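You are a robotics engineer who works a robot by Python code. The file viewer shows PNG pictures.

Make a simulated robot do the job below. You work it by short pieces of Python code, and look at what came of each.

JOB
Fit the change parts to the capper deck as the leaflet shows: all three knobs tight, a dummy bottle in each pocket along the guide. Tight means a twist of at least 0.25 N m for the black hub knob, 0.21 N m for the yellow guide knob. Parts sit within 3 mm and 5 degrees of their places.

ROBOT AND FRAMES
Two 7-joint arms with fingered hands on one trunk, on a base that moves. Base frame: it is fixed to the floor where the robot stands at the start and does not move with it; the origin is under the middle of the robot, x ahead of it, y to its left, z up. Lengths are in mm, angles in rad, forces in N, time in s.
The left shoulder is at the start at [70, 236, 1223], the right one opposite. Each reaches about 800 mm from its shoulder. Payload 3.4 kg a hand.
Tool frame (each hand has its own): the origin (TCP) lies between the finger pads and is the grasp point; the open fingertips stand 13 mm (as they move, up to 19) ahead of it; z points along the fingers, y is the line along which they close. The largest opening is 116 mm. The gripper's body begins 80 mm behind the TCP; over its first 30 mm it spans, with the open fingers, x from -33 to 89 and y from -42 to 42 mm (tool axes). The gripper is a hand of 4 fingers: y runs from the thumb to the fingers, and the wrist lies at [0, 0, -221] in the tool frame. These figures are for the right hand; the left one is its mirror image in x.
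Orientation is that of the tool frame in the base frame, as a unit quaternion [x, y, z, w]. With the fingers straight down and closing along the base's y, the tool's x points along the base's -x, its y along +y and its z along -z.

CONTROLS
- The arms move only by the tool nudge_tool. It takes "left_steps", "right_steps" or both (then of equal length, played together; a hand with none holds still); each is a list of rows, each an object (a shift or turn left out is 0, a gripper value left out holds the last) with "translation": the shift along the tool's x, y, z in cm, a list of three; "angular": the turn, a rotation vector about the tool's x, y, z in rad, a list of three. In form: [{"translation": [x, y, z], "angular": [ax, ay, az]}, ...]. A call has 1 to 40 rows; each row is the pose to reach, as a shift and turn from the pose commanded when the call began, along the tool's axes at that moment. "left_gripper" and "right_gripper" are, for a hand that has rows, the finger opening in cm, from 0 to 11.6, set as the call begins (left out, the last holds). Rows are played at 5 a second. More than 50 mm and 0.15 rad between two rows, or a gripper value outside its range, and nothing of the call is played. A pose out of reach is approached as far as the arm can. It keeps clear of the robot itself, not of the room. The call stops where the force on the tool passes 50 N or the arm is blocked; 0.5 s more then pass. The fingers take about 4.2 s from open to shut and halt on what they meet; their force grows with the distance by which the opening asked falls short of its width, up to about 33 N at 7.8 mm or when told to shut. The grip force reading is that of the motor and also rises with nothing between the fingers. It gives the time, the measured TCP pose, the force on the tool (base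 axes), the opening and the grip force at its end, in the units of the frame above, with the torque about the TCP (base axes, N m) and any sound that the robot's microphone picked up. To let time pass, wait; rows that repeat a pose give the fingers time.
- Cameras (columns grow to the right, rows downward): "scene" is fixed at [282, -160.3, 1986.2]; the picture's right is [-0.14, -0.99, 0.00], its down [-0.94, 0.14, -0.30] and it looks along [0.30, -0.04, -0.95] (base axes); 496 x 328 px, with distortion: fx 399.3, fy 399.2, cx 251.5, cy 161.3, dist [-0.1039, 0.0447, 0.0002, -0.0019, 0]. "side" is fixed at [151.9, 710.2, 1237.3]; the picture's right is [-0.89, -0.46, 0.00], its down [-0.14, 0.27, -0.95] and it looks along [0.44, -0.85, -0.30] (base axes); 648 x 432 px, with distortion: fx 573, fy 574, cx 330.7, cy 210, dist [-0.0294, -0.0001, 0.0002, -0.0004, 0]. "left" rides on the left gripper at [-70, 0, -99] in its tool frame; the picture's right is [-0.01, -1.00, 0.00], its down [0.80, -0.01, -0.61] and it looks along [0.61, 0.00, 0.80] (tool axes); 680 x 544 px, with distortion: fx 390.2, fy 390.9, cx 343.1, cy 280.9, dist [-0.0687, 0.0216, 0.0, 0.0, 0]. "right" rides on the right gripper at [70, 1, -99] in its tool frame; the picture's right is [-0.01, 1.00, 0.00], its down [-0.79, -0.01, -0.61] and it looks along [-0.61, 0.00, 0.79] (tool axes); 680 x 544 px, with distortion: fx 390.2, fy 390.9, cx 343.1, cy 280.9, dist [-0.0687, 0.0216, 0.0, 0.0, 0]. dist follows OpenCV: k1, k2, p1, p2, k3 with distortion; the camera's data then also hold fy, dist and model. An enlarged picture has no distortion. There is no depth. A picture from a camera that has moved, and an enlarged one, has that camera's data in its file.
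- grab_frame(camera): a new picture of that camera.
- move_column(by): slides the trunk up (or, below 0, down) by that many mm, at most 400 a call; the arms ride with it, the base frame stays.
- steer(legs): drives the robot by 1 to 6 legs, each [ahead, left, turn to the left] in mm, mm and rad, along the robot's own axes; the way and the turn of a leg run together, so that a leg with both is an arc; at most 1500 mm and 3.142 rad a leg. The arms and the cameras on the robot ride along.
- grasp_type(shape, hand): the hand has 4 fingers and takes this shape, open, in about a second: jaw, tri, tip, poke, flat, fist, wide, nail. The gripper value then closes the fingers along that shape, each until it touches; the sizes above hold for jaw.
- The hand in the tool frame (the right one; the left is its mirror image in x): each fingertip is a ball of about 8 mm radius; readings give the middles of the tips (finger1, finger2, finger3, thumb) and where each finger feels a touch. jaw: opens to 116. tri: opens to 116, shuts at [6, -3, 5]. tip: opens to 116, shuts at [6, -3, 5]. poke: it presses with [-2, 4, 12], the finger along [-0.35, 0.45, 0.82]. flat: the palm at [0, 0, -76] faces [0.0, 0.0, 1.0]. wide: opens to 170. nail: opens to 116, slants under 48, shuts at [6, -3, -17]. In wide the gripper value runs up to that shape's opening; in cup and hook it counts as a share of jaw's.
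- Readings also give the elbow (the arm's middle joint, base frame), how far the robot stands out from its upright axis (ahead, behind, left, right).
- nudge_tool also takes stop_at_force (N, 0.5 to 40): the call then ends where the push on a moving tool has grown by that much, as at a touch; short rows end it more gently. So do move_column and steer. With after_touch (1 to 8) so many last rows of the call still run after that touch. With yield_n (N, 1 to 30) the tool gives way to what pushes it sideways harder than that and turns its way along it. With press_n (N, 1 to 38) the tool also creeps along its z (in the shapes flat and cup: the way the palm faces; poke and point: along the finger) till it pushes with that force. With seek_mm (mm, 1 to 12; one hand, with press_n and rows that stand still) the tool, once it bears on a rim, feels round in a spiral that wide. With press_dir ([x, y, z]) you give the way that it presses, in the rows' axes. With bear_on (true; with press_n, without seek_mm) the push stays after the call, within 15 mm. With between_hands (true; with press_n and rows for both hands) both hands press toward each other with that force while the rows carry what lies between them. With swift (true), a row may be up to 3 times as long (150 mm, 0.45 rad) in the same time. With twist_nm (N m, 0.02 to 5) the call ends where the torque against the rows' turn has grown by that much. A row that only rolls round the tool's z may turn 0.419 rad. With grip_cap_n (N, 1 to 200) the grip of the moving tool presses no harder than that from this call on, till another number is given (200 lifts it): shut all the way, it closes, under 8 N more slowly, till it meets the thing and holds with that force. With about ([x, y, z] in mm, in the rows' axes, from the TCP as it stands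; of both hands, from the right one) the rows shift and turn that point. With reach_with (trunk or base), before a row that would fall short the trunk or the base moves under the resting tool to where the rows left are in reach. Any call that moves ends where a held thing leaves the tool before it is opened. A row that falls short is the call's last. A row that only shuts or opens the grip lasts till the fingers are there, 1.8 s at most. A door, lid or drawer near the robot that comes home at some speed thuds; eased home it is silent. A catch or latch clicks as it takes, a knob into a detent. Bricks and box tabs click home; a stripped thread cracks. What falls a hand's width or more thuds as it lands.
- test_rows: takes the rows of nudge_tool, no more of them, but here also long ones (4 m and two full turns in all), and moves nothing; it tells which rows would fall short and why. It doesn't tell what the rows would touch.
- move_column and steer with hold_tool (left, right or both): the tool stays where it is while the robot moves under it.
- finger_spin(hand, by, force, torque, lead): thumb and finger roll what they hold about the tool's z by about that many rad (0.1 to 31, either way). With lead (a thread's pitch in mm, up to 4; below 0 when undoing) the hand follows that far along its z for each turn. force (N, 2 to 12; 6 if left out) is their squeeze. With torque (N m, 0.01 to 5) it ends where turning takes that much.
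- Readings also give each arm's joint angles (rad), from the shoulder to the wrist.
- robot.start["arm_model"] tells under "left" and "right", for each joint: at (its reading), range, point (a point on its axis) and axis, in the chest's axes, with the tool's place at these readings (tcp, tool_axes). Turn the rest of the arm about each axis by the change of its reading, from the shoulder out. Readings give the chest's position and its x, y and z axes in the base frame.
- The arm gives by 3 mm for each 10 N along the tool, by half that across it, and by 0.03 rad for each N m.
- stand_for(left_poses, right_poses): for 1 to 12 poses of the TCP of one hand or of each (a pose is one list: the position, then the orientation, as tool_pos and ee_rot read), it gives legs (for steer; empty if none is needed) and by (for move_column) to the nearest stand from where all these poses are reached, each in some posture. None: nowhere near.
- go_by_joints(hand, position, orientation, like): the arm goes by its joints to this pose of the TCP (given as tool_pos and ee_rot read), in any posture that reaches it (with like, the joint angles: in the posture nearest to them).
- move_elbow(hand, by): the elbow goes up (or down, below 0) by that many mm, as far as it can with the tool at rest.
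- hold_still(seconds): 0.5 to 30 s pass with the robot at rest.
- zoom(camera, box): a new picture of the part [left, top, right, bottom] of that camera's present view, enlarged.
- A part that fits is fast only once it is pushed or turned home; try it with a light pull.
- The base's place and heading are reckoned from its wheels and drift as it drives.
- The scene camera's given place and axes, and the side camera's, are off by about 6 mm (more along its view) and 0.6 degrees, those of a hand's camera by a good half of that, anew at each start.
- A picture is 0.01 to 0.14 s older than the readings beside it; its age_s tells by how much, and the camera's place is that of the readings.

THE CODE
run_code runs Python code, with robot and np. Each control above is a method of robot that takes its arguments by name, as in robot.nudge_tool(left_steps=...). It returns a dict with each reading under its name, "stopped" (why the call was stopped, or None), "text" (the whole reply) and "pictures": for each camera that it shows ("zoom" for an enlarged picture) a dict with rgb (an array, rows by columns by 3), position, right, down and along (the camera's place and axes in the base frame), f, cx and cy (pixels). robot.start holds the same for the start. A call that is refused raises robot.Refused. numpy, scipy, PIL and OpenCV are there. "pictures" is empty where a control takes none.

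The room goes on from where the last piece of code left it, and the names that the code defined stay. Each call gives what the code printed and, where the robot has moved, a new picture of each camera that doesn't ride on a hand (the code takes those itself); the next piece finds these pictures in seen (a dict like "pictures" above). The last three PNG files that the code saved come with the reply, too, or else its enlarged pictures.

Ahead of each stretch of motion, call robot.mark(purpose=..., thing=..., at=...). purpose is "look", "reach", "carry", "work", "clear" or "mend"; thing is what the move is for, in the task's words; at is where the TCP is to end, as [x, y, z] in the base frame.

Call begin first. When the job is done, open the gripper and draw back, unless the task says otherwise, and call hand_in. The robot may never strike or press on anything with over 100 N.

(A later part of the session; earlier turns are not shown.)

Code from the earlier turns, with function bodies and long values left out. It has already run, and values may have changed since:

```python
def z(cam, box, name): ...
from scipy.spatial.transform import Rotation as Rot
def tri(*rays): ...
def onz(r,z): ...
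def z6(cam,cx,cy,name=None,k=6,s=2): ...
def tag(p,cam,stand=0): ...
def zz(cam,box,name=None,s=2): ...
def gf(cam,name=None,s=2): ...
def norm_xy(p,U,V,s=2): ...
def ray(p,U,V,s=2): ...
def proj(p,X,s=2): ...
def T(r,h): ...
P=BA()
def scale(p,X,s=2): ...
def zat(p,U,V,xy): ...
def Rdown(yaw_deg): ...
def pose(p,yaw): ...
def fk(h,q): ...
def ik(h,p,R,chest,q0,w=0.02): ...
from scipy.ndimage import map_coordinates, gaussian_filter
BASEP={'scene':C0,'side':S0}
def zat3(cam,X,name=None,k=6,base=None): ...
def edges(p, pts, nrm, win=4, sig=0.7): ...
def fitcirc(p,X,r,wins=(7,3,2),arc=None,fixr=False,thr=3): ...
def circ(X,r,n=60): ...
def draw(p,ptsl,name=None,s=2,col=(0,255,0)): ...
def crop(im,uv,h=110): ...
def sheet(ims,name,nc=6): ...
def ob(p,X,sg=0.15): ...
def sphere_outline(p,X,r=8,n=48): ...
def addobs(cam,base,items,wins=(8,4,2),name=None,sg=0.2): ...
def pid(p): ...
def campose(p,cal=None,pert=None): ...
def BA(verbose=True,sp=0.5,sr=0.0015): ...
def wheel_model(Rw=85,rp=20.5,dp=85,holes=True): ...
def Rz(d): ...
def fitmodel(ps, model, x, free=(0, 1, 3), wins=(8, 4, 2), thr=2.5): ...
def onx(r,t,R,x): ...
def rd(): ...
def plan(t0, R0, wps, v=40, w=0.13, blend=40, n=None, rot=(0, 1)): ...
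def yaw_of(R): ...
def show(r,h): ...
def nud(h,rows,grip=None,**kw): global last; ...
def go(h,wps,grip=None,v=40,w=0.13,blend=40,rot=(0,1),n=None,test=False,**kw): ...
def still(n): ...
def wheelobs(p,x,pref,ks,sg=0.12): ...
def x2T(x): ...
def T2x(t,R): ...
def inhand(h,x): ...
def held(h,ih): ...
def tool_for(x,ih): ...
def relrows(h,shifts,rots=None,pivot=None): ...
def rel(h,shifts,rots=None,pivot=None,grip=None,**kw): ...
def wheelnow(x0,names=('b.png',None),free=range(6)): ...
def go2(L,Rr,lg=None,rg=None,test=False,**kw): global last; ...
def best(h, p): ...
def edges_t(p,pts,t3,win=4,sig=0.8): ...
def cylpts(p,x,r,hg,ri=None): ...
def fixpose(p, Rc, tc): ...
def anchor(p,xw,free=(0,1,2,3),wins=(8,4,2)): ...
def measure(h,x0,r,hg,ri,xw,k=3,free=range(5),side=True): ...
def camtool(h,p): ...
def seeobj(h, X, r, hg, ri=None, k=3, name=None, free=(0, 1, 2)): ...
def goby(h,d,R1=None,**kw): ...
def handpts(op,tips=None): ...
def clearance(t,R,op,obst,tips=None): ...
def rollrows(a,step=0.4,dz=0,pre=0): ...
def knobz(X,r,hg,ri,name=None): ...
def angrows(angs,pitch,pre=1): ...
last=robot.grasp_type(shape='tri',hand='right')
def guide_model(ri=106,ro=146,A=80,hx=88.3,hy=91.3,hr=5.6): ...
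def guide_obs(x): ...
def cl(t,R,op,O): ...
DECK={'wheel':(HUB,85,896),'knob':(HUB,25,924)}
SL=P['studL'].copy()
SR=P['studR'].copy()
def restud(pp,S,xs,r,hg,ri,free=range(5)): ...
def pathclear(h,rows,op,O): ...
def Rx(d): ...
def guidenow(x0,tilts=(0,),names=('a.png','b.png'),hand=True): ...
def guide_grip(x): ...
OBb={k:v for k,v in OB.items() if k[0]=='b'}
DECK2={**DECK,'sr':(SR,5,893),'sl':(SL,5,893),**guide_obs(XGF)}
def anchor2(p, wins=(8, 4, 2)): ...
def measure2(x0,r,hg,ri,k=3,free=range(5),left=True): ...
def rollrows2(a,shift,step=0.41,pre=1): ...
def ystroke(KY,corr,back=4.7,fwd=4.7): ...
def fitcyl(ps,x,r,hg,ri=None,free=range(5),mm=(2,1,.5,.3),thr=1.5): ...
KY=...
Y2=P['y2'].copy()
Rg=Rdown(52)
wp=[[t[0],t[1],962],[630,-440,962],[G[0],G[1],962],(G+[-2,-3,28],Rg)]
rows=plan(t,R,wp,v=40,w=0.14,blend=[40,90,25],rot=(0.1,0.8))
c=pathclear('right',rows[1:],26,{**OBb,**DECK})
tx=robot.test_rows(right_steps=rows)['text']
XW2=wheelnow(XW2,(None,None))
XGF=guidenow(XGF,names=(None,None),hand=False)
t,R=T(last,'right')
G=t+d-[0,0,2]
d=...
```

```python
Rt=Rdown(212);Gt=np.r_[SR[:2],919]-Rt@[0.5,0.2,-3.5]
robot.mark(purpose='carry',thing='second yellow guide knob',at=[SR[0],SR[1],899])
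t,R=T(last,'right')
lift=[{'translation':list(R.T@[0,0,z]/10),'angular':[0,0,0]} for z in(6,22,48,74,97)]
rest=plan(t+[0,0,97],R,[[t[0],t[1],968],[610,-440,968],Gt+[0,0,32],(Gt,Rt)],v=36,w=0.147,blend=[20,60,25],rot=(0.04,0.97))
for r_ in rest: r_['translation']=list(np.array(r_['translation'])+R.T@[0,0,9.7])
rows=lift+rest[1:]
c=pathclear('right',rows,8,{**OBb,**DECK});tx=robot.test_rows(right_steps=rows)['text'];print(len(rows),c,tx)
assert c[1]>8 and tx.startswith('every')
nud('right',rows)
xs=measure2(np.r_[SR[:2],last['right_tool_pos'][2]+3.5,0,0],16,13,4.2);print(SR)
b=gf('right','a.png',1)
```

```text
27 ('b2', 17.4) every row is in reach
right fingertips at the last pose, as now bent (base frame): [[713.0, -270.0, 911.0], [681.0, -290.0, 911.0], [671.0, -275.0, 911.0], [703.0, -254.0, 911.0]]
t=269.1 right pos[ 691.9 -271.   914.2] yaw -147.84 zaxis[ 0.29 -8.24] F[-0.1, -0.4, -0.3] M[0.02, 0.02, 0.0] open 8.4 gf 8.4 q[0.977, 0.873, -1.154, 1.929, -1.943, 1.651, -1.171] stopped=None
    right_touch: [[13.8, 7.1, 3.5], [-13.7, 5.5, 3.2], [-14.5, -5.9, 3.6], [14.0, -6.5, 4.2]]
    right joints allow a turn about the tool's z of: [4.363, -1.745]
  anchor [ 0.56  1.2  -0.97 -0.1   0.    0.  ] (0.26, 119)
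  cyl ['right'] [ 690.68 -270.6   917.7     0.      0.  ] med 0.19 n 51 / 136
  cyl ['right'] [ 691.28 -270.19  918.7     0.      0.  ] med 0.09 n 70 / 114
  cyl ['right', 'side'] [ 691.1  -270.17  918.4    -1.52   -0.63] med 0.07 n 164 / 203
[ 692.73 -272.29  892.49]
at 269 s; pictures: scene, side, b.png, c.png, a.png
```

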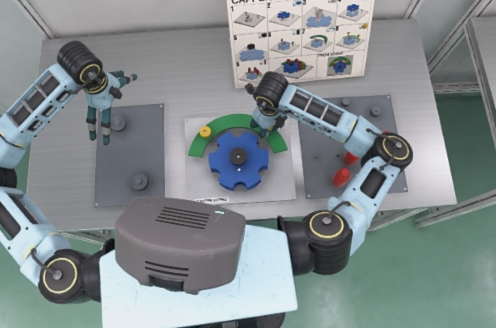

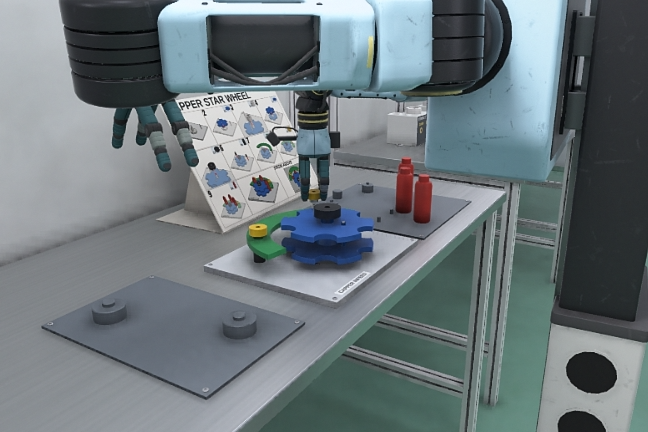

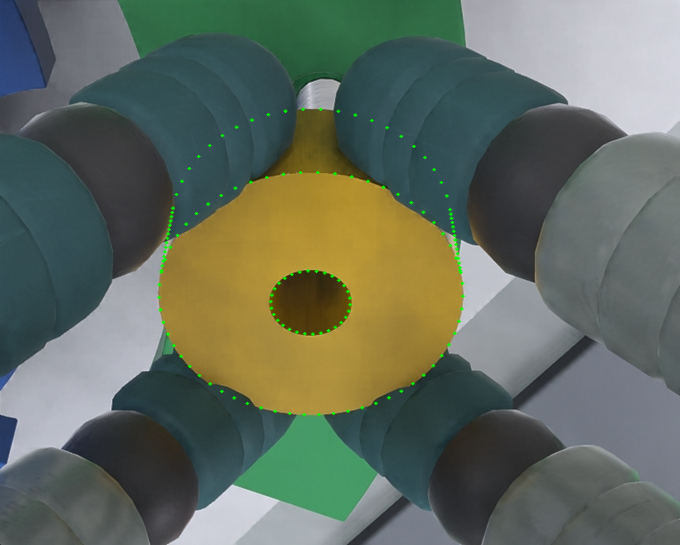

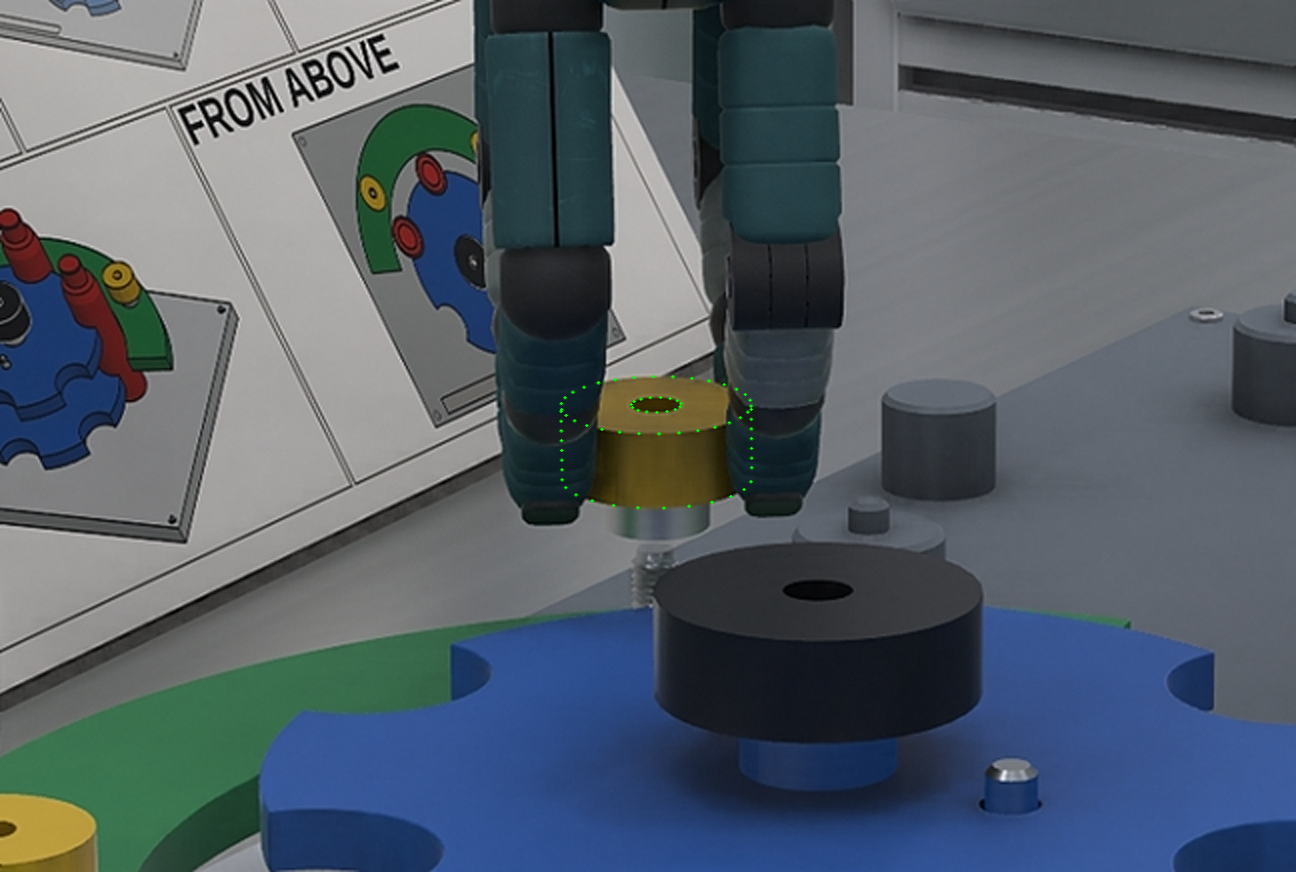

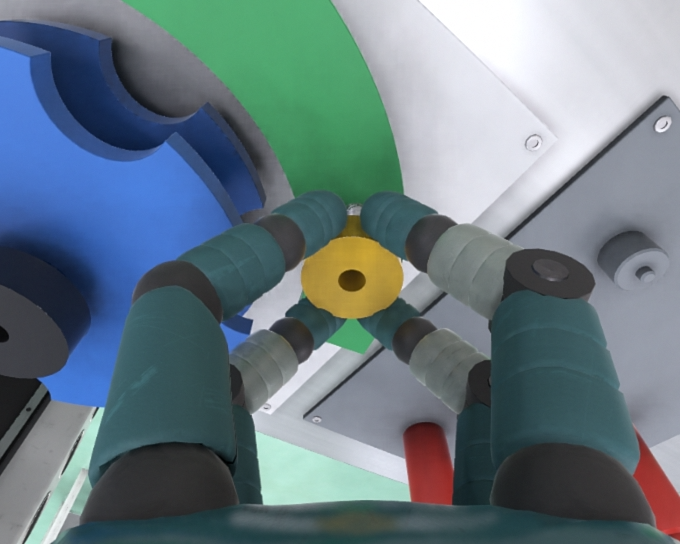

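```python
A=anchor2(b);ph=fixpose(zat3('right',np.r_[SR[:2],last['right_tool_pos'][2]+3.5-6.5],k=3,base=b),*A)
u=proj(ph,np.r_[SR[:2],878],1)[0];print(u,scale(ph,np.r_[SR[:2],878],1))
assert abs(u[0]-319)<6
piv=xs[:3]+Rot.from_rotvec(np.radians([xs[3],xs[4],0])).apply([0,0,-14]);d=SR[:2]+[0.05,-0.05]-piv[:2];print(d)
zs=[0.7,2,3.4,4.8]+list(np.arange(6.1,20,1.3))
rel('right',[[d[0],d[1],-z] for z in zs],[0.4,0,0],pivot=piv,stop_at_force=3)
xs=measure2(np.r_[SR[:2],last['right_tool_pos'][2]+3.5,0,0],16,13,4.2);print(SR)
```

```text
anchor [ 0.56  1.21 -0.98 -0.12  0.    0.  ] (0.25, 121)
[322.78 116.18] 0.13320670013000882
[ 1.53 -1.8 ]
t=272.8 right pos[ 692.8 -273.2  899.3] yaw -147.95 zaxis[-2.47  1.37] F[-0.5, -0.1, -0.4] M[0.02, 0.07, 0.01] open 8.1 gf 8.0 q[0.951, 0.873, -1.168, 1.902, -1.962, 1.607, -1.192] stopped=stopped in row 15 (right hand): the force on the tool changed by as much as was asked; the commanded pose now lies on the row's line, as far along as the tool got
    right_touch: [[14.2, 7.8, 2.5], [-13.6, 5.7, 3.4], [-14.0, -6.4, 4.4], [14.0, -7.9, 4.9]]
    right joints allow a turn about the tool's z of: [4.363, -1.745]
    stopped in row 15 (right hand): the force on the tool changed by as much as was asked; the commanded pose now lies on the row's line, as far along as the tool got
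  anchor [ 0.85  1.49 -0.   -0.13  0.    0.  ] (0.23, 107)
  cyl ['right'] [ 693.5  -272.14  902.8     0.      0.  ] med 0.13 n 72 / 128
  cyl ['right'] [ 692.97 -272.43  901.96    0.      0.  ] med 0.05 n 93 / 114
  cyl ['right', 'side'] [ 692.85 -272.53  901.72    0.08    0.18] med 0.05 n 154 / 199
[ 692.73 -272.29  892.49]
at 273 s; pictures: scene, side, b.png, c.png
```

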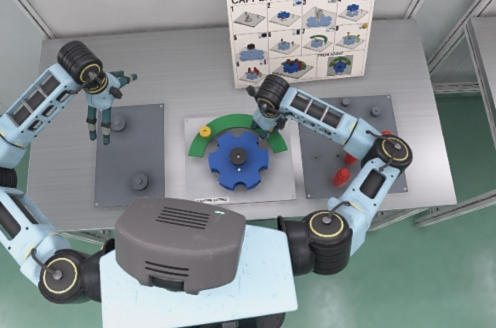

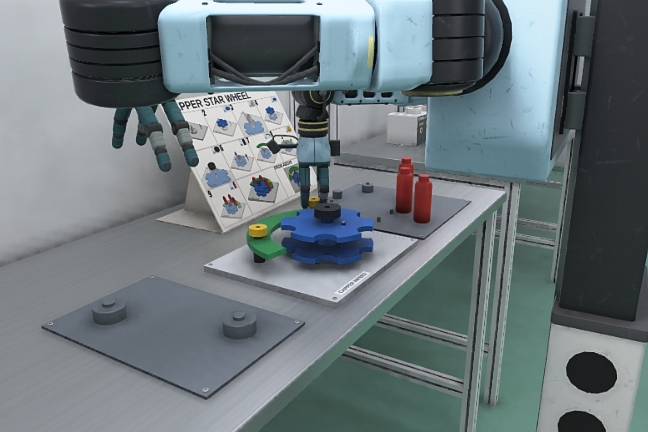

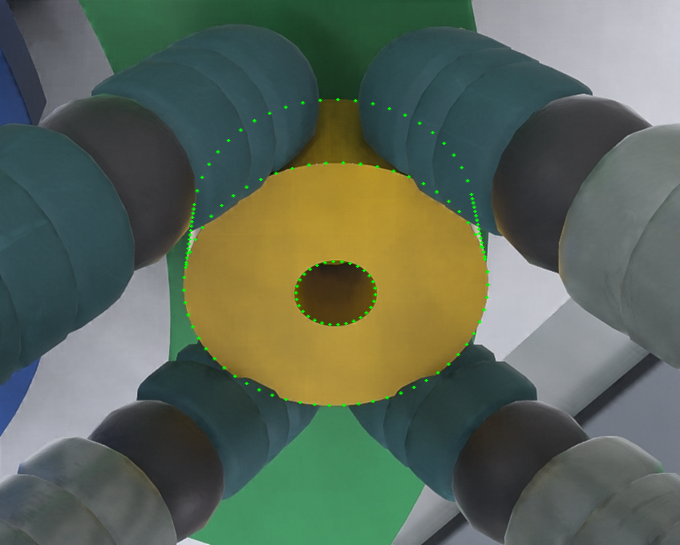

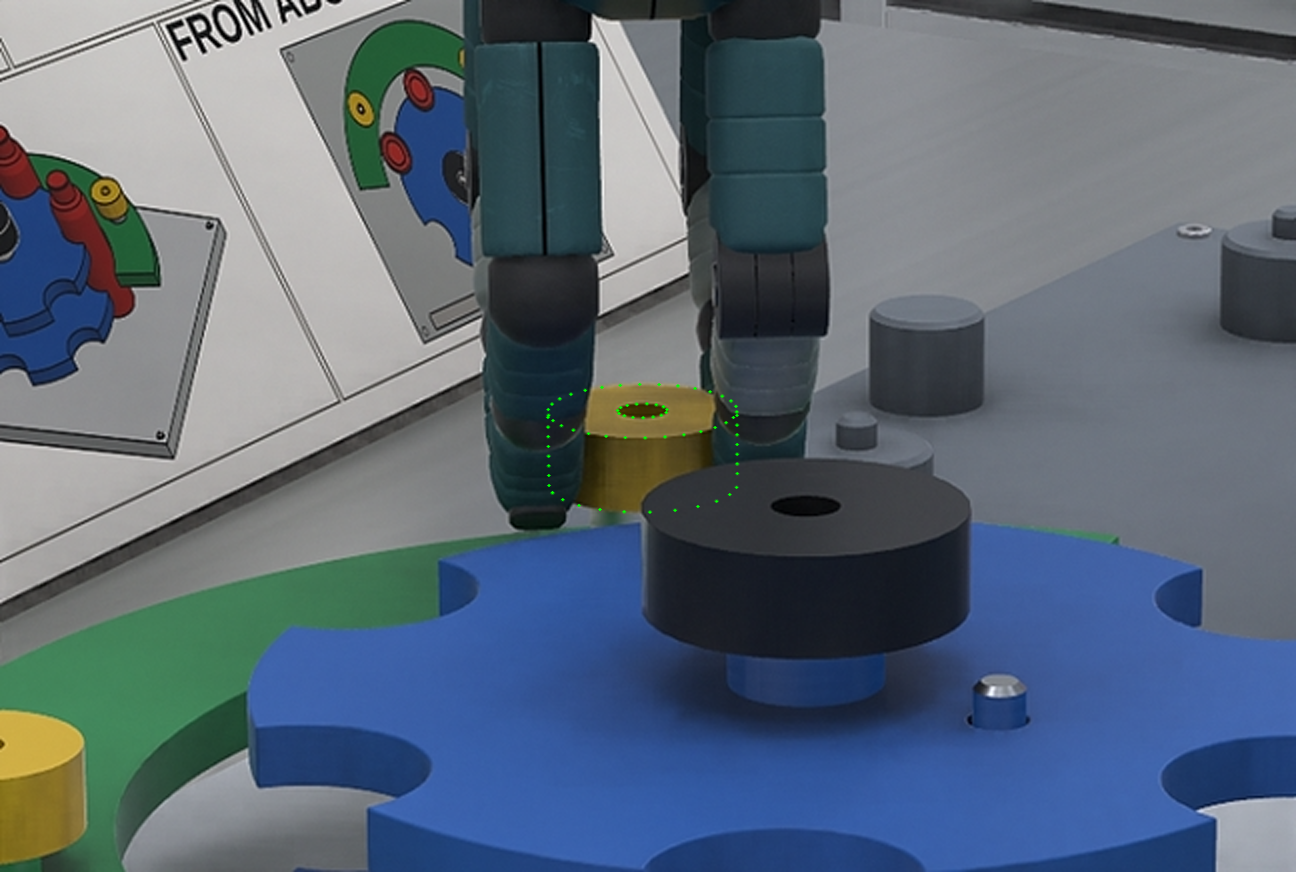

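```python
robot.mark(purpose='work',thing='second yellow guide knob',at=[SR[0],SR[1],895])
K0=knobz(np.r_[SR[:2],901.8],16,13,4.2)
nud('right',rollrows(3.35,0.35),press_n=3,twist_nm=0.15);print(last['right_elbow'])
KY=knobz(K0-[0,0,.65],16,13,4.2,'a.png')
if 0.4<K0[2]-KY[2]<1.0 and not last['stopped']:
    d=ystroke(KY,[0,0,2.0],back=4.6,fwd=4.6);KY=knobz(KY-[0,0,.9],16,13,4.2,'a.png');print(d,last['right_elbow'])
```

```text
cyl ['side'] [ 692.73 -272.29  901.85    0.      0.  ] med 0.08 n 66 / 90
t=275.6 right pos[ 693.2 -272.6  898.4] yaw 20.04 zaxis[0. 0.] F[0.7, -0.1, 3.3] M[0.0, -0.03, 0.02] open 7.9 gf 7.9 q[0.656, 0.737, -0.801, 1.899, -2.161, 1.798, 2.053] stopped=None
    right_touch: [[13.9, 8.3, 2.6], [-13.6, 6.0, 3.9], [-13.7, -6.0, 4.0], [13.9, -7.2, 4.5]]
    right joints allow a turn about the tool's z of: [1.047, -5.061]
[470.9, -476.5, 1066.5]
  cyl ['side'] [ 692.73 -272.29  901.19    0.      0.  ] med 0.08 n 62 / 79
t=280.2 right pos[ 694.1 -273.5  897.3] yaw -76.03 zaxis[-5.61 -0.69] F[-0.2, -0.3, 0.8] M[-0.01, -0.01, -0.02] open 21.4 gf 0.0 q[1.063, 0.895, -1.299, 1.899, -1.904, 1.546, -2.424] stopped=None
    right joints allow a turn about the tool's z of: [5.76, -0.524]
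  cyl ['right'] [ 692.4  -271.12  901.19    0.      0.  ] med 0.08 n 108 / 142
  cyl ['right'] [ 692.5  -271.51  900.5     0.      0.  ] med 0.02 n 134 / 142
  knob from TCP [-0.27  0.23  3.04]
t=284.5 right pos[ 694.4 -273.9  897.1] yaw 20.04 zaxis[-0.7   3.94] F[-1.8, -0.1, -0.1] M[-0.02, -0.01, 0.03] open 6.3 gf 9.9 q[0.661, 0.747, -0.813, 1.901, -2.152, 1.787, 2.053] stopped=None
    right_touch: [[13.9, 6.8, 3.9], [-14.0, 6.4, 3.9], [-13.7, -7.5, 4.1], [15.8, -5.1, 4.8]]
    right joints allow a turn about the tool's z of: [1.047, -5.236]
  cyl ['right'] [ 692.89 -272.22  900.29    0.      0.  ] med 0.11 n 81 / 131
  cyl ['right'] [ 693.1  -272.13  899.93    0.      0.  ] med 0.06 n 87 / 107
  knob from TCP [-0.44  0.54  3.99]
  cyl ['side'] [ 692.73 -272.29  900.26    0.      0.  ] med 0.08 n 65 / 85
[-0.36  0.38  3.51] [470.9, -477.3, 1070.9]
at 284 s; pictures: scene, side, a.png
```

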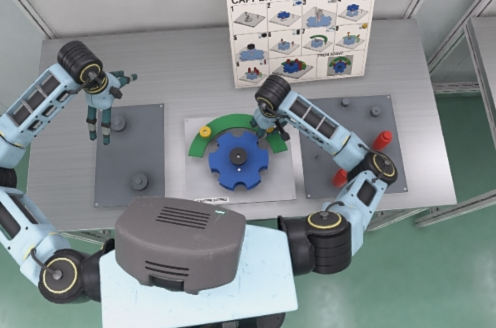

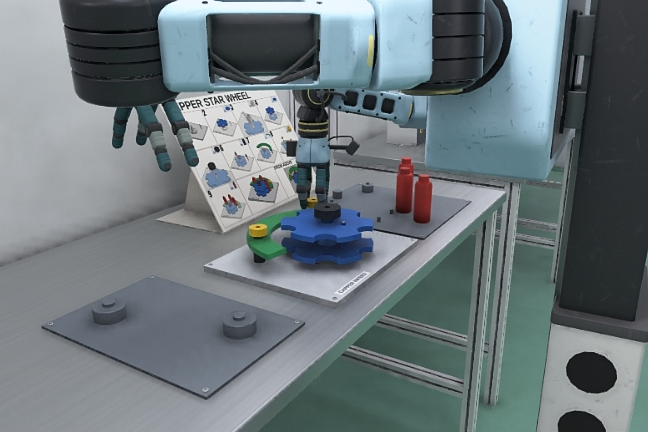

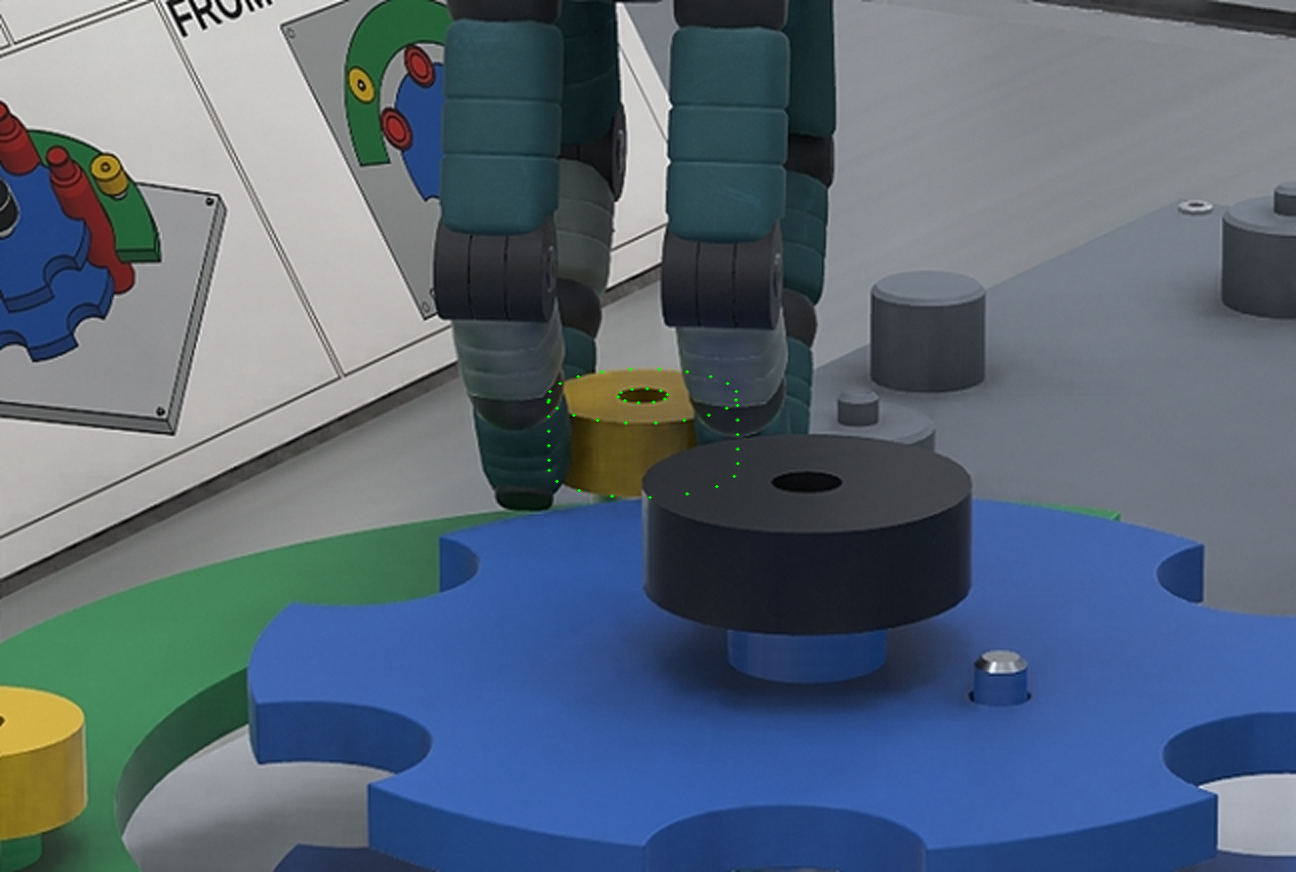

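```python
corr=np.array([-0.5,0.4,1.0])
for i in range(3):
    d=ystroke(KY,corr,back=4.6 if i==0 else 4.75,fwd=4.75);KY=knobz(KY-[0,0,.93],16,13,4.2,'a.png');print(last['right_elbow'])
    corr=np.clip(0.5*(d-[0,0,2.5]),-1,1)
    if last['stopped']: break
if not last['stopped']:
    nud('right',rollrows2(-4.75,corr),grip=22)
    angs=[0.15]+list(np.arange(0.5,2.7,0.36))+[2.9,3.08,3.2]+list(np.arange(3.3,4.8,0.08))
    nud('right',angrows(angs,1.25),grip=0,grip_cap_n=18,twist_nm=0.29)
    KY=knobz(KY-[0,0,.7],16,13,4.2,'a.png')
```

```text
t=288.6 right pos[ 693.  -271.8  897.1] yaw -76.03 zaxis[-3.15  2.46] F[-0.1, 0.1, 0.4] M[0.01, -0.01, 0.02] open 21.2 gf 0.1 q[1.065, 0.899, -1.306, 1.902, -1.904, 1.538, -2.423] stopped=None
    right joints allow a turn about the tool's z of: [5.76, -0.524]
  cyl ['right'] [ 693.04 -270.73  900.26    0.      0.  ] med 0.04 n 135 / 141
  cyl ['right'] [ 693.07 -270.83  900.09    0.      0.  ] med 0.02 n 132 / 141
  knob from TCP [ 0.46 -0.    2.51]
t=293.6 right pos[ 691.5 -273.   896.1] yaw 11.71 zaxis[-2.6   5.76] F[-3.6, -0.5, -0.3] M[0.02, -0.03, 0.03] open 5.7 gf 10.6 q[0.658, 0.744, -0.808, 1.902, -2.152, 1.792, 2.199] stopped=None
    right_touch: [[14.0, 7.3, 4.0], [-14.3, 7.8, 3.3], [-14.1, -9.2, 3.6], [14.0, -4.6, 3.1]]
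    right joints allow a turn about the tool's z of: [0.873, -5.236]
  cyl ['right'] [ 693.24 -272.43  899.36    0.      0.  ] med 0.12 n 73 / 129
  cyl ['right'] [ 693.02 -272.51  899.63    0.      0.  ] med 0.08 n 83 / 106
  knob from TCP [0.33 0.09 2.94]
  cyl ['side'] [ 692.73 -272.29  899.33    0.      0.  ] med 0.08 n 65 / 82
[471.7, -478.2, 1068.4]
t=297.7 right pos[ 692.6 -272.7  898.5] yaw -76.35 zaxis[-3.14  2.47] F[0.1, 0.3, -0.2] M[0.03, -0.01, -0.02] open 22.6 gf 0.1 q[1.072, 0.902, -1.307, 1.904, -1.899, 1.541, -2.417] stopped=None
    right joints allow a turn about the tool's z of: [5.76, -0.524]
  cyl ['right'] [ 692.61 -271.08  899.33    0.      0.  ] med 0.1 n 108 / 142
  cyl ['right'] [ 692.48 -270.72  900.02    0.      0.  ] med 0.02 n 135 / 140
  knob from TCP [0.55 0.3  0.83]
t=302.0 right pos[ 693.4 -273.   897.6] yaw 11.36 zaxis[-2.39  3.78] F[1.2, -0.3, 0.2] M[-0.05, 0.05, 0.02] open 6.7 gf 7.4 q[0.661, 0.745, -0.812, 1.906, -2.152, 1.794, 2.208] stopped=None
    right_touch: [[13.2, 8.2, 4.0], [-14.0, 7.3, 3.6], [-13.7, -8.7, 3.8], [14.1, -5.8, 4.4]]
    right joints allow a turn about the tool's z of: [0.873, -5.236]
  cyl ['right'] [ 690.9  -271.89  898.43    0.      0.  ] med 0.11 n 72 / 122
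  cyl ['right'] [ 691.13 -271.85  898.1     0.      0.  ] med 0.06 n 86 / 106
  knob from TCP [-0.16 -0.23  1.41]
  cyl ['side'] [ 692.73 -272.29  898.35    0.      0.  ] med 0.08 n 67 / 87
[470.2, -478.5, 1067.5]
t=306.8 right pos[ 691.8 -272.4  895.8] yaw -76.28 zaxis[-2.47 -3.14] F[-0.1, 0.7, 0.4] M[0.0, 0.03, -0.01] open 22.5 gf 0.1 q[1.07, 0.899, -1.316, 1.899, -1.906, 1.536, -2.417] stopped=None
    right joints allow a turn about the tool's z of: [5.76, -0.524]
  cyl ['right'] [ 692.03 -270.89  898.35    0.      0.  ] med 0.07 n 131 / 141
  cyl ['right'] [ 692.1  -271.16  897.89    0.      0.  ] med 0.02 n 135 / 142
  knob from TCP [0.11 0.49 2.32]
t=311.6 right pos[ 692.8 -273.   894.2] yaw 11.48 zaxis[-1.99 -0.2 ] F[-0.6, -0.7, -0.3] M[0.0, -0.01, 0.03] open 6.0 gf 7.1 q[0.66, 0.742, -0.817, 1.899, -2.157, 1.791, 2.204] stopped=None
    right_touch: [[14.1, 6.3, 4.8], [-14.3, 7.7, 4.6], [-12.2, -8.9, 4.1], [13.9, -6.2, 4.2]]
    right joints allow a turn about the tool's z of: [0.873, -5.236]
  cyl ['right'] [ 692.06 -271.41  897.45    0.      0.  ] med 0.1 n 85 / 136
  cyl ['right'] [ 692.13 -271.39  897.32    0.      0.  ] med 0.04 n 90 / 106
  knob from TCP [-0.17  0.18  3.16]
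  cyl ['side'] [ 692.73 -272.29  897.42    0.      0.  ] med 0.08 n 54 / 77
[470.6, -477.5, 1066.0]
t=315.7 right pos[ 693.  -271.7  895.5] yaw -76.19 zaxis[-3.15  2.47] F[0.2, 0.8, -0.3] M[0.02, -0.01, -0.01] open 24.3 gf 0.0 q[1.07, 0.899, -1.318, 1.899, -1.904, 1.529, -2.421] stopped=None
    right joints allow a turn about the tool's z of: [5.76, -0.524]
t=324.4 right pos[ 692.5 -271.2  893.7] yaw 41.33 zaxis[-4.23 11.22] F[-0.1, 0.4, -0.9] M[0.08, -0.06, 0.14] open 4.0 gf 17.8 q[0.71, 0.78, -0.887, 1.899, -2.11, 1.738, 1.709] stopped=stopped in row 27 (right hand): the torque grew by the amount asked; the commanded pose is now the measured one
    right_touch: [[14.5, 3.8, 4.0], [-14.7, 6.5, 3.1], [-15.2, -4.8, 5.8], [14.7, -4.1, 0.8]]
    right joints allow a turn about the tool's z of: [1.396, -4.712]
    stopped in row 27 (right hand): the torque grew by the amount asked; the commanded pose is now the measured one
  cyl ['side'] [ 692.73 -272.29  896.63    0.      0.  ] med 0.0 n 57 / 74
at 324 s; pictures: scene, side, a.png
```

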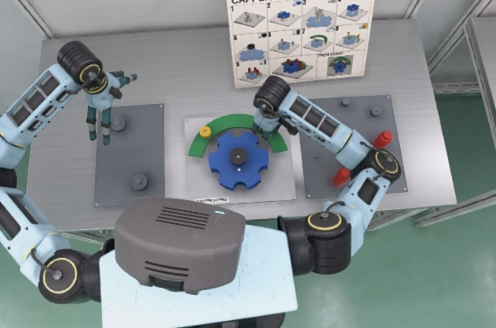

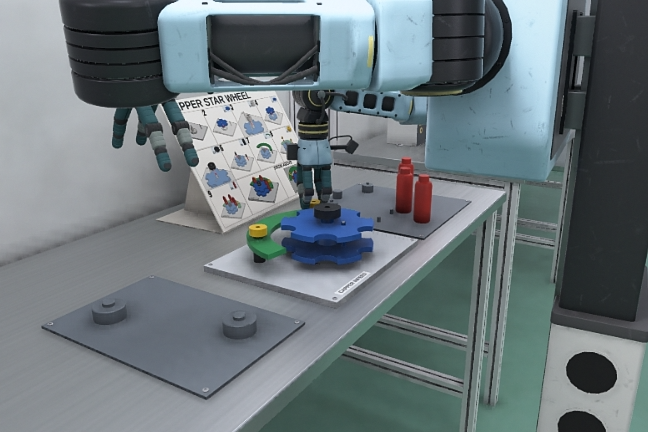

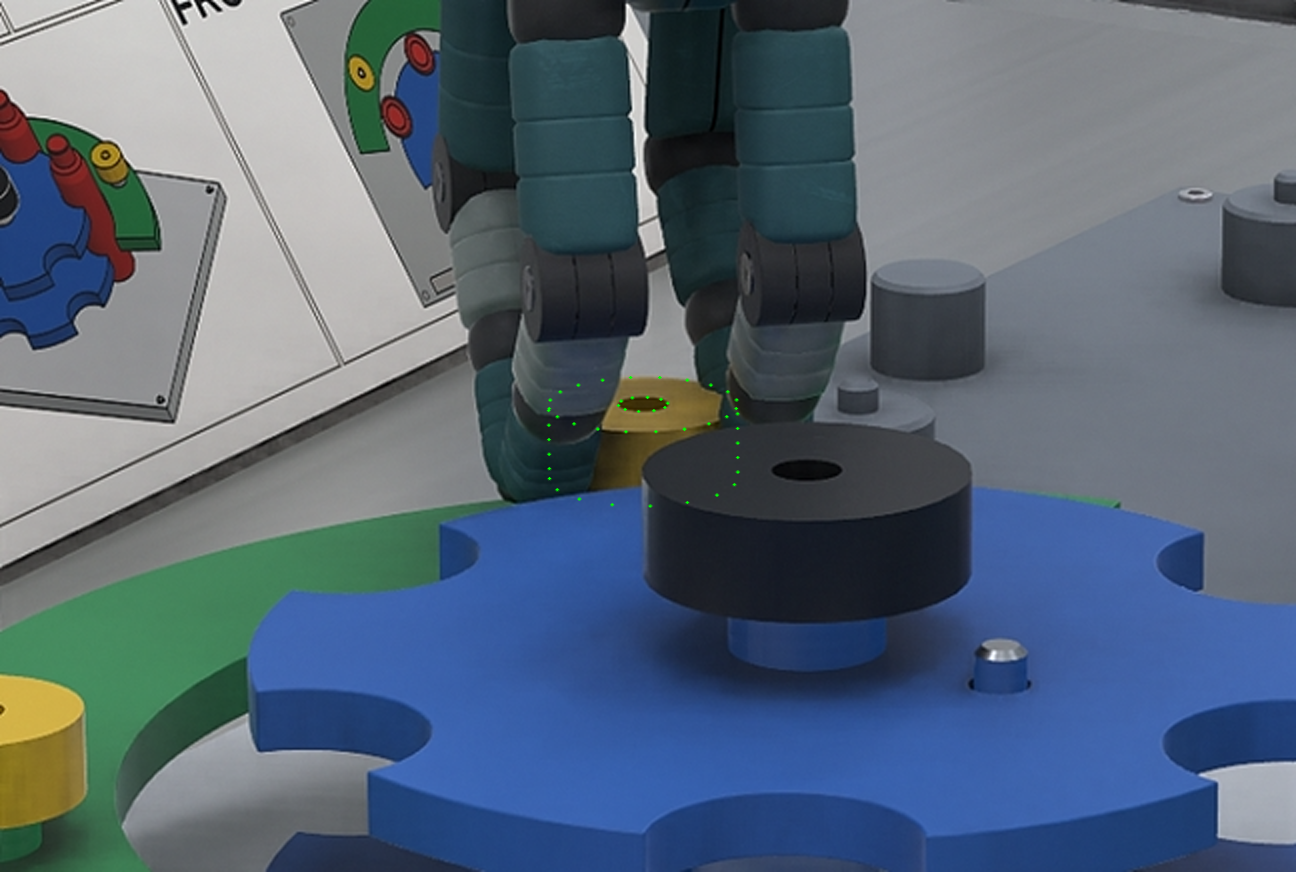

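```python
robot.mark(purpose='work',thing='yellow guide knob (right)',at=[692.5,-271.2,893.7])
r=nud('right',angrows([0.02,0.04,0.04],0,pre=0),twist_nm=0.3)
print(r['right_wrist_torque'],r['stopped'],r['right_fingertips'])
print(r['text'][-500:])
```

```text
t=325.3 right pos[ 692.5 -271.3  893.5] yaw 39.16 zaxis[ 1.63 13.32] F[0.3, 2.4, 0.3] M[0.03, -0.07, 0.28] open 4.2 gf 18.3 q[0.703, 0.782, -0.88, 1.901, -2.112, 1.733, 1.742] stopped=None
    right_touch: [[14.8, 5.1, 4.2], [-14.6, 6.1, 2.5], [-15.3, -5.4, 5.4], [15.7, -3.6, 0.7]]
    right joints allow a turn about the tool's z of: [1.396, -4.887]
[0.03, -0.07, 0.28] None [[19.5, 4.7, 3.6], [-18.7, 8.9, 3.4], [-19.0, -6.3, 4.7], [20.3, -5.2, 0.3]]
.8, 5.1, 4.2], [-14.6, 6.1, 2.5], [-15.3, -5.4, 5.4], [15.7, -3.6, 0.7]]
right_joint angles: [0.703, 0.782, -0.88, 1.901, -2.112, 1.733, 1.742]
right_elbow: [474.1, -486.8, 1078.9]
right joints allow a turn about the tool's z of: [1.396, -4.887]
trunk travel left (down, up): [-732.0, 208.0]
robot x, y, heading: [258.5, -69.4, -0.004]
stands out: [586.0, 263.0, 485.0, 489.0]
chest position: [258.7, -72.6, 1224.8]
chest axes: [[1.0, -0.0039, -0.0027], [0.0039, 1.0, -0.0004], [0.0027, 0.0004, 1.0]]
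at 325 s; pictures: scene, side
```

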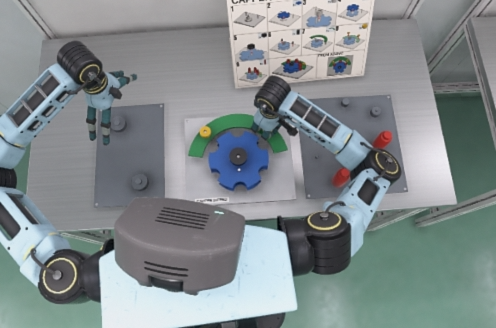

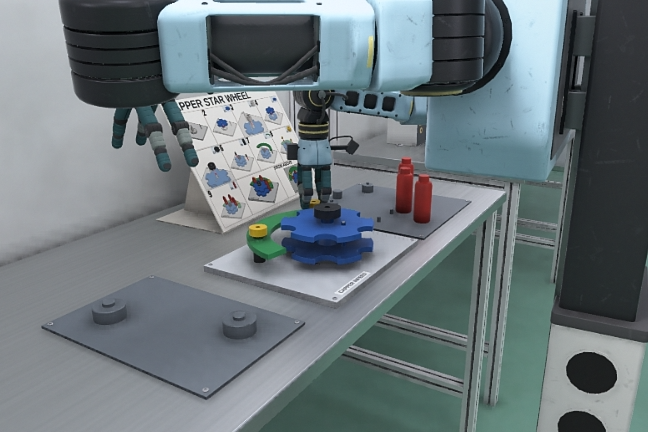

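```python
r=nud('right',angrows([0.015,0.015],0,pre=0))
print(r['right_wrist_torque'],r['stopped'],r['right_fingertips'])
print([l for l in r['text'].split('\n') if 'sound' in l or 'mean' in l])
print(OBb); print(DECK2); print({k:v for k,v in P.items() if k.startswith('b')})
```

```text
t=325.9 right pos[ 692.5 -271.3  893.6] yaw 38.54 zaxis[1.8  6.98] F[1.1, 2.0, -0.5] M[0.1, -0.09, 0.33] open 4.1 gf 17.7 q[0.705, 0.778, -0.881, 1.902, -2.117, 1.74, 1.756] stopped=None
    right_touch: [[14.5, 4.8, 3.6], [-13.9, 6.3, 3.0], [-15.8, -5.1, 4.6], [15.0, -4.3, 0.9]]
    right joints allow a turn about the tool's z of: [1.396, -4.887]
[0.1, -0.09, 0.33] None [[19.5, 4.7, 3.6], [-18.7, 8.9, 3.4], [-19.0, -6.3, 4.7], [20.1, -5.9, 0.6]]
[]
{'b1': (array([ 520.6 , -456.84,  907.05]), 19, 915), 'b1t': (array([ 520.6 , -456.84,  907.05]), 12, 929), 'b2': (array([ 580.23, -504.09,  907.04]), 19, 915), 'b2t': (array([ 580.23, -504.09,  907.04]), 12, 929), 'b3': (array([ 612.31, -602.05,  907.05]), 19, 915), 'b3t': (array([ 612.31, -602.05,  907.05]), 12, 929)}
{'wheel': (array([ 611.72, -174.57,  914.36]), 85, 896), 'knob': (array([ 611.72, -174.57,  914.36]), 25, 924), 'sr': (array([ 692.73, -272.29,  892.49]), 5, 893), 'sl': (array([706.63, -90.4 , 892.48]), 5, 893), 'g-72': (array([ 642.26, -296.66,  875.98]), 24, np.float64(875.9826260214454)), 'g-66': (array([ 654.88, -292.85,  875.98]), 21, np.float64(875.9826260214454)), 'g-60': (array([ 667.05, -287.75,  875.98]), 21, np.float64(875.9826260214454)), 'g-54': (array([ 678.61, -281.4 ,  875.98]), 21, np.float64(875.9826260214454)), 'g-48': (array([ 689.44, -273.88,  875.98]), 21, np.float64(875.9826260214454)), 'g-42': (array([ 699.43, -265.27,  875.98]), 21, np.float64(875.9826260214454)), 'g-36': (array([ 708.47, -255.66,  875.98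]), 21, np.float64(875.9826260214454)), 'g-30': (array([ 716.45, -245.16,  875.98]), 21, np.float64(875.9826260214454)), 'g-24': (array([ 723.29, -233.89,  875.98]), 21, np.float64(875.9826260214454)), 'g-18': (array([ 728.91, -221.96,  875.98]), 21, np.float64(875.9826260214454)), 'g-12': (array([ 733.25, -209.5 ,  875.98]), 21, np.float64(875.9826260214454)), 'g-6': (array([ 736.27, -196.67,  875.98]), 21, np.float64(875.9826260214454)), 'g0': (array([ 737.93, -183.58,  875.98]), 21, np.float64(875.9826260214454)), 'g6': (array([ 738.22, -170.4 ,  875.98]), 21, np.float64(875.9826260214454)), 'g12': (array([ 737.12, -157.25,  875.98]), 21, np.float64(875.9826260214454)), 'g18': (array([ 734.66, -144.3 ,  875.98]), 21, np.float64(875.9826260214454)), 'g24': (array([ 730.86, -131.67,  875.98]), 21, np.float64(875.9826260214454)), 'g30': (array([ 725.75, -119.51,  875.98]), 21, np.float64(875.9826260214454)), 'g36': (array([ 719.41, -107.95,  875.98]), 21, np.float64(875.9826260214454)), 'g42': (array([711.89, -97.11, 875.98]), 21, np.float64(875.9826260214454)), 'g48': (array([703.27, -87.12, 875.98]), 21, np.float64(875.9826260214454)), 'g54': (array([693.67, -78.09, 875.98]), 21, np.float64(875.9826260214454)), 'g60': (array([683.17, -70.11, 875.98]), 21, np.float64(875.9826260214454)), 'g66': (array([671.89, -63.27, 875.98]), 21, np.float64(875.9826260214454)), 'g72': (array([659.96, -57.64, 875.98]), 24, np.float64(875.9826260214454))}
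{'blk': array([ 513.61, -600.04,  852.81]), 'b1': array([ 520.71, -456.22,  929.05]), 'b2': array([ 580.08, -503.63,  929.04]), 'b3': array([ 611.89, -601.5 ,  929.05]), 'b1n': array([ 520.6 , -456.84,  907.05]), 'b2n': array([ 580.23, -504.09,  907.04]), 'b3n': array([ 612.31, -602.05,  907.05])}
at 326 s; pictures: scene, side
```

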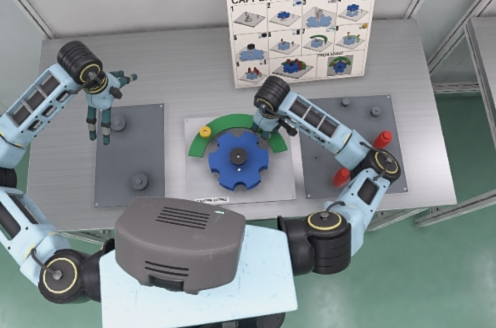

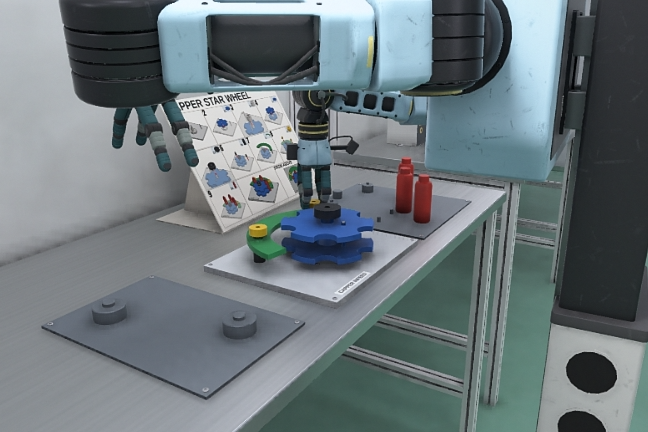

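```python
Rb=Rdown(40)
for k in ('b1','b2','b3'):
    O={a:b for a,b in OBb.items() if not a.startswith(k)}
    g=np.r_[P[k+'n'][:2],905]
    print(k,[ (y,cl(g,Rdown(y),42,O)) for y in (20,40,60,80)], clearance(g,Rb,42,{k:OBb[k],k+'t':OBb[k+'t']}))
t,R=T(last,'right')
go('right',[np.r_[t[:2],962],np.r_[P['b2n'][:2],975],(np.r_[P['b2n'][:2],952],Rb)],test=True)
BASEP.clear() if False else None
p=zat3('side',np.r_[P['b1n'][:2],877],'a.png',k=6)
```

```text
b1 [(20, ('b2', 7.6)), (40, ('b2', 10.2)), (60, ('b2', 11.5)), (80, ('b2', 7.3))] {'b1': 7.4, 'b1t': 14.4}
b2 [(20, ('b1', 7.6)), (40, ('b1', 10.2)), (60, ('b1', 11.5)), (80, ('b1', 7.3))] {'b2': 7.4, 'b2t': 14.4}
b3 [(20, ('b2', 37.7)), (40, ('b2', 32.3)), (60, ('b2', 35.4)), (80, ('b2', 45.1))] {'b3': 7.4, 'b3t': 14.4}
11 every row is in reach
right fingertips at the last pose, as now bent (base frame): [[560.0, -512.0, 948.0], [588.0, -486.0, 949.0], [596.0, -496.0, 947.0], [566.0, -521.0, 951.0]]
at 326 s; pictures: scene, side, a.png
```

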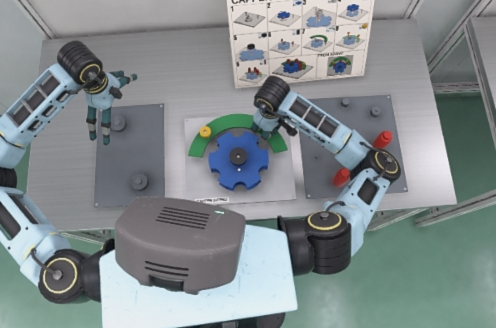

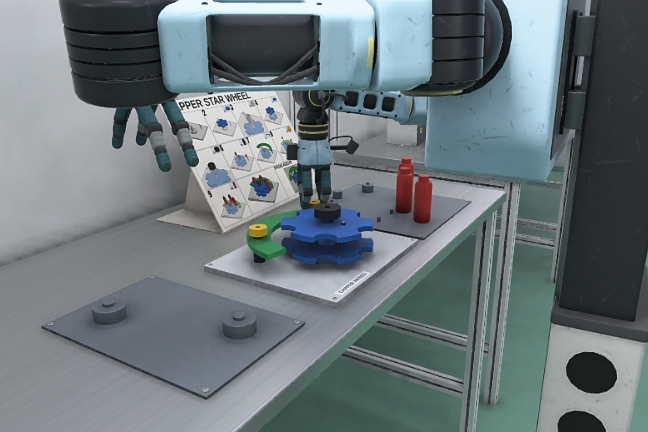

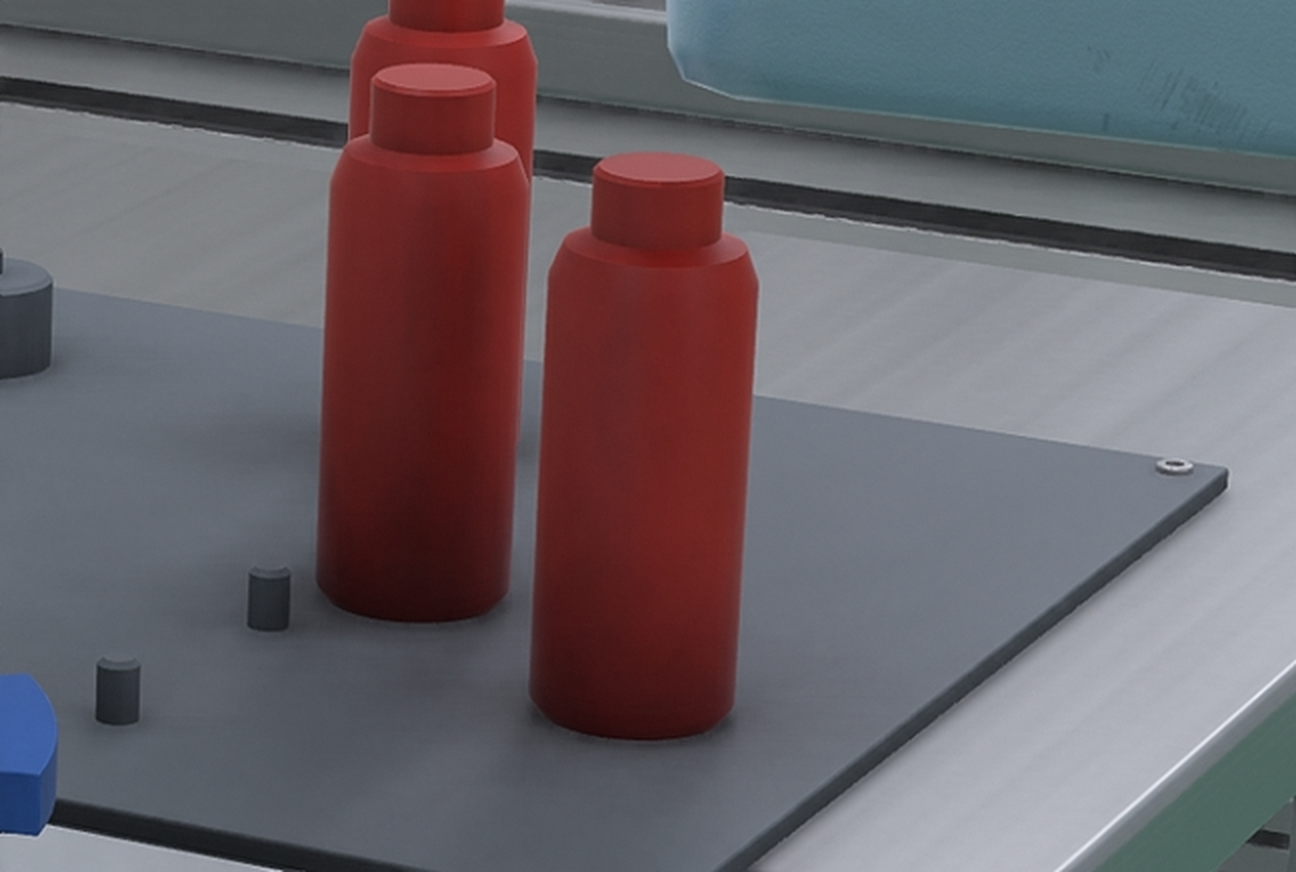

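```python
c=P['b1n'][:2]
o,Rc=campose(p)
d=np.r_[c,0]-np.r_[o[:2],0];d/=np.linalg.norm(d);n=np.array([-d[1],d[0],0])
im=p['rgb'].astype(float);red=im[...,0]-0.5*(im[...,1]+im[...,2])
for z in list(range(824,834,2))+[850,880]+list(range(898,932,2)):
    s=np.arange(-24,24,0.05);X=np.r_[c,z]+s[:,None]*n;uv=proj(p,X,1)
    v=map_coordinates(red,[uv[:,1],uv[:,0]],order=1);m=v>0.35*np.median(v[400:560])
    i0=480
    a=i0
    while a>0 and m[a]:a-=1
    b=i0
    while b<len(s)-1 and m[b]:b+=1
    print(z,round(s[a],2),round(s[b],2),'r',round((s[b]-s[a])/2,2))
draw(p,[circ(np.r_[c,z],r) for z,r in((824.8,17),(829,19),(907,19),(913,17),(929,12))],'a.png')
```

```text
824 -16.85 16.4 r 16.63
826 -18.25 17.85 r 18.05
828 -18.8 18.3 r 18.55
830 -18.8 18.4 r 18.6
832 -18.85 18.55 r 18.7
850 -18.9 18.75 r 18.83
880 -19.0 18.95 r 18.98
898 -19.05 19.0 r 19.03
900 -19.05 19.0 r 19.03
902 -19.05 18.95 r 19.0
904 -19.0 18.95 r 18.98
906 -19.05 18.95 r 19.0
908 -18.95 18.9 r 18.93
910 -18.25 18.25 r 18.25
912 -17.5 17.5 r 17.5
914 -16.9 16.75 r 16.83
916 -15.15 15.25 r 15.2
918 -11.9 11.8 r 11.85
920 -11.85 11.75 r 11.8
922 -11.9 11.7 r 11.8
924 -11.95 11.75 r 11.85
926 -11.95 11.8 r 11.88
928 -11.9 11.85 r 11.88
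930 -9.95 10.0 r 9.98
at 326 s; pictures: a.png
```

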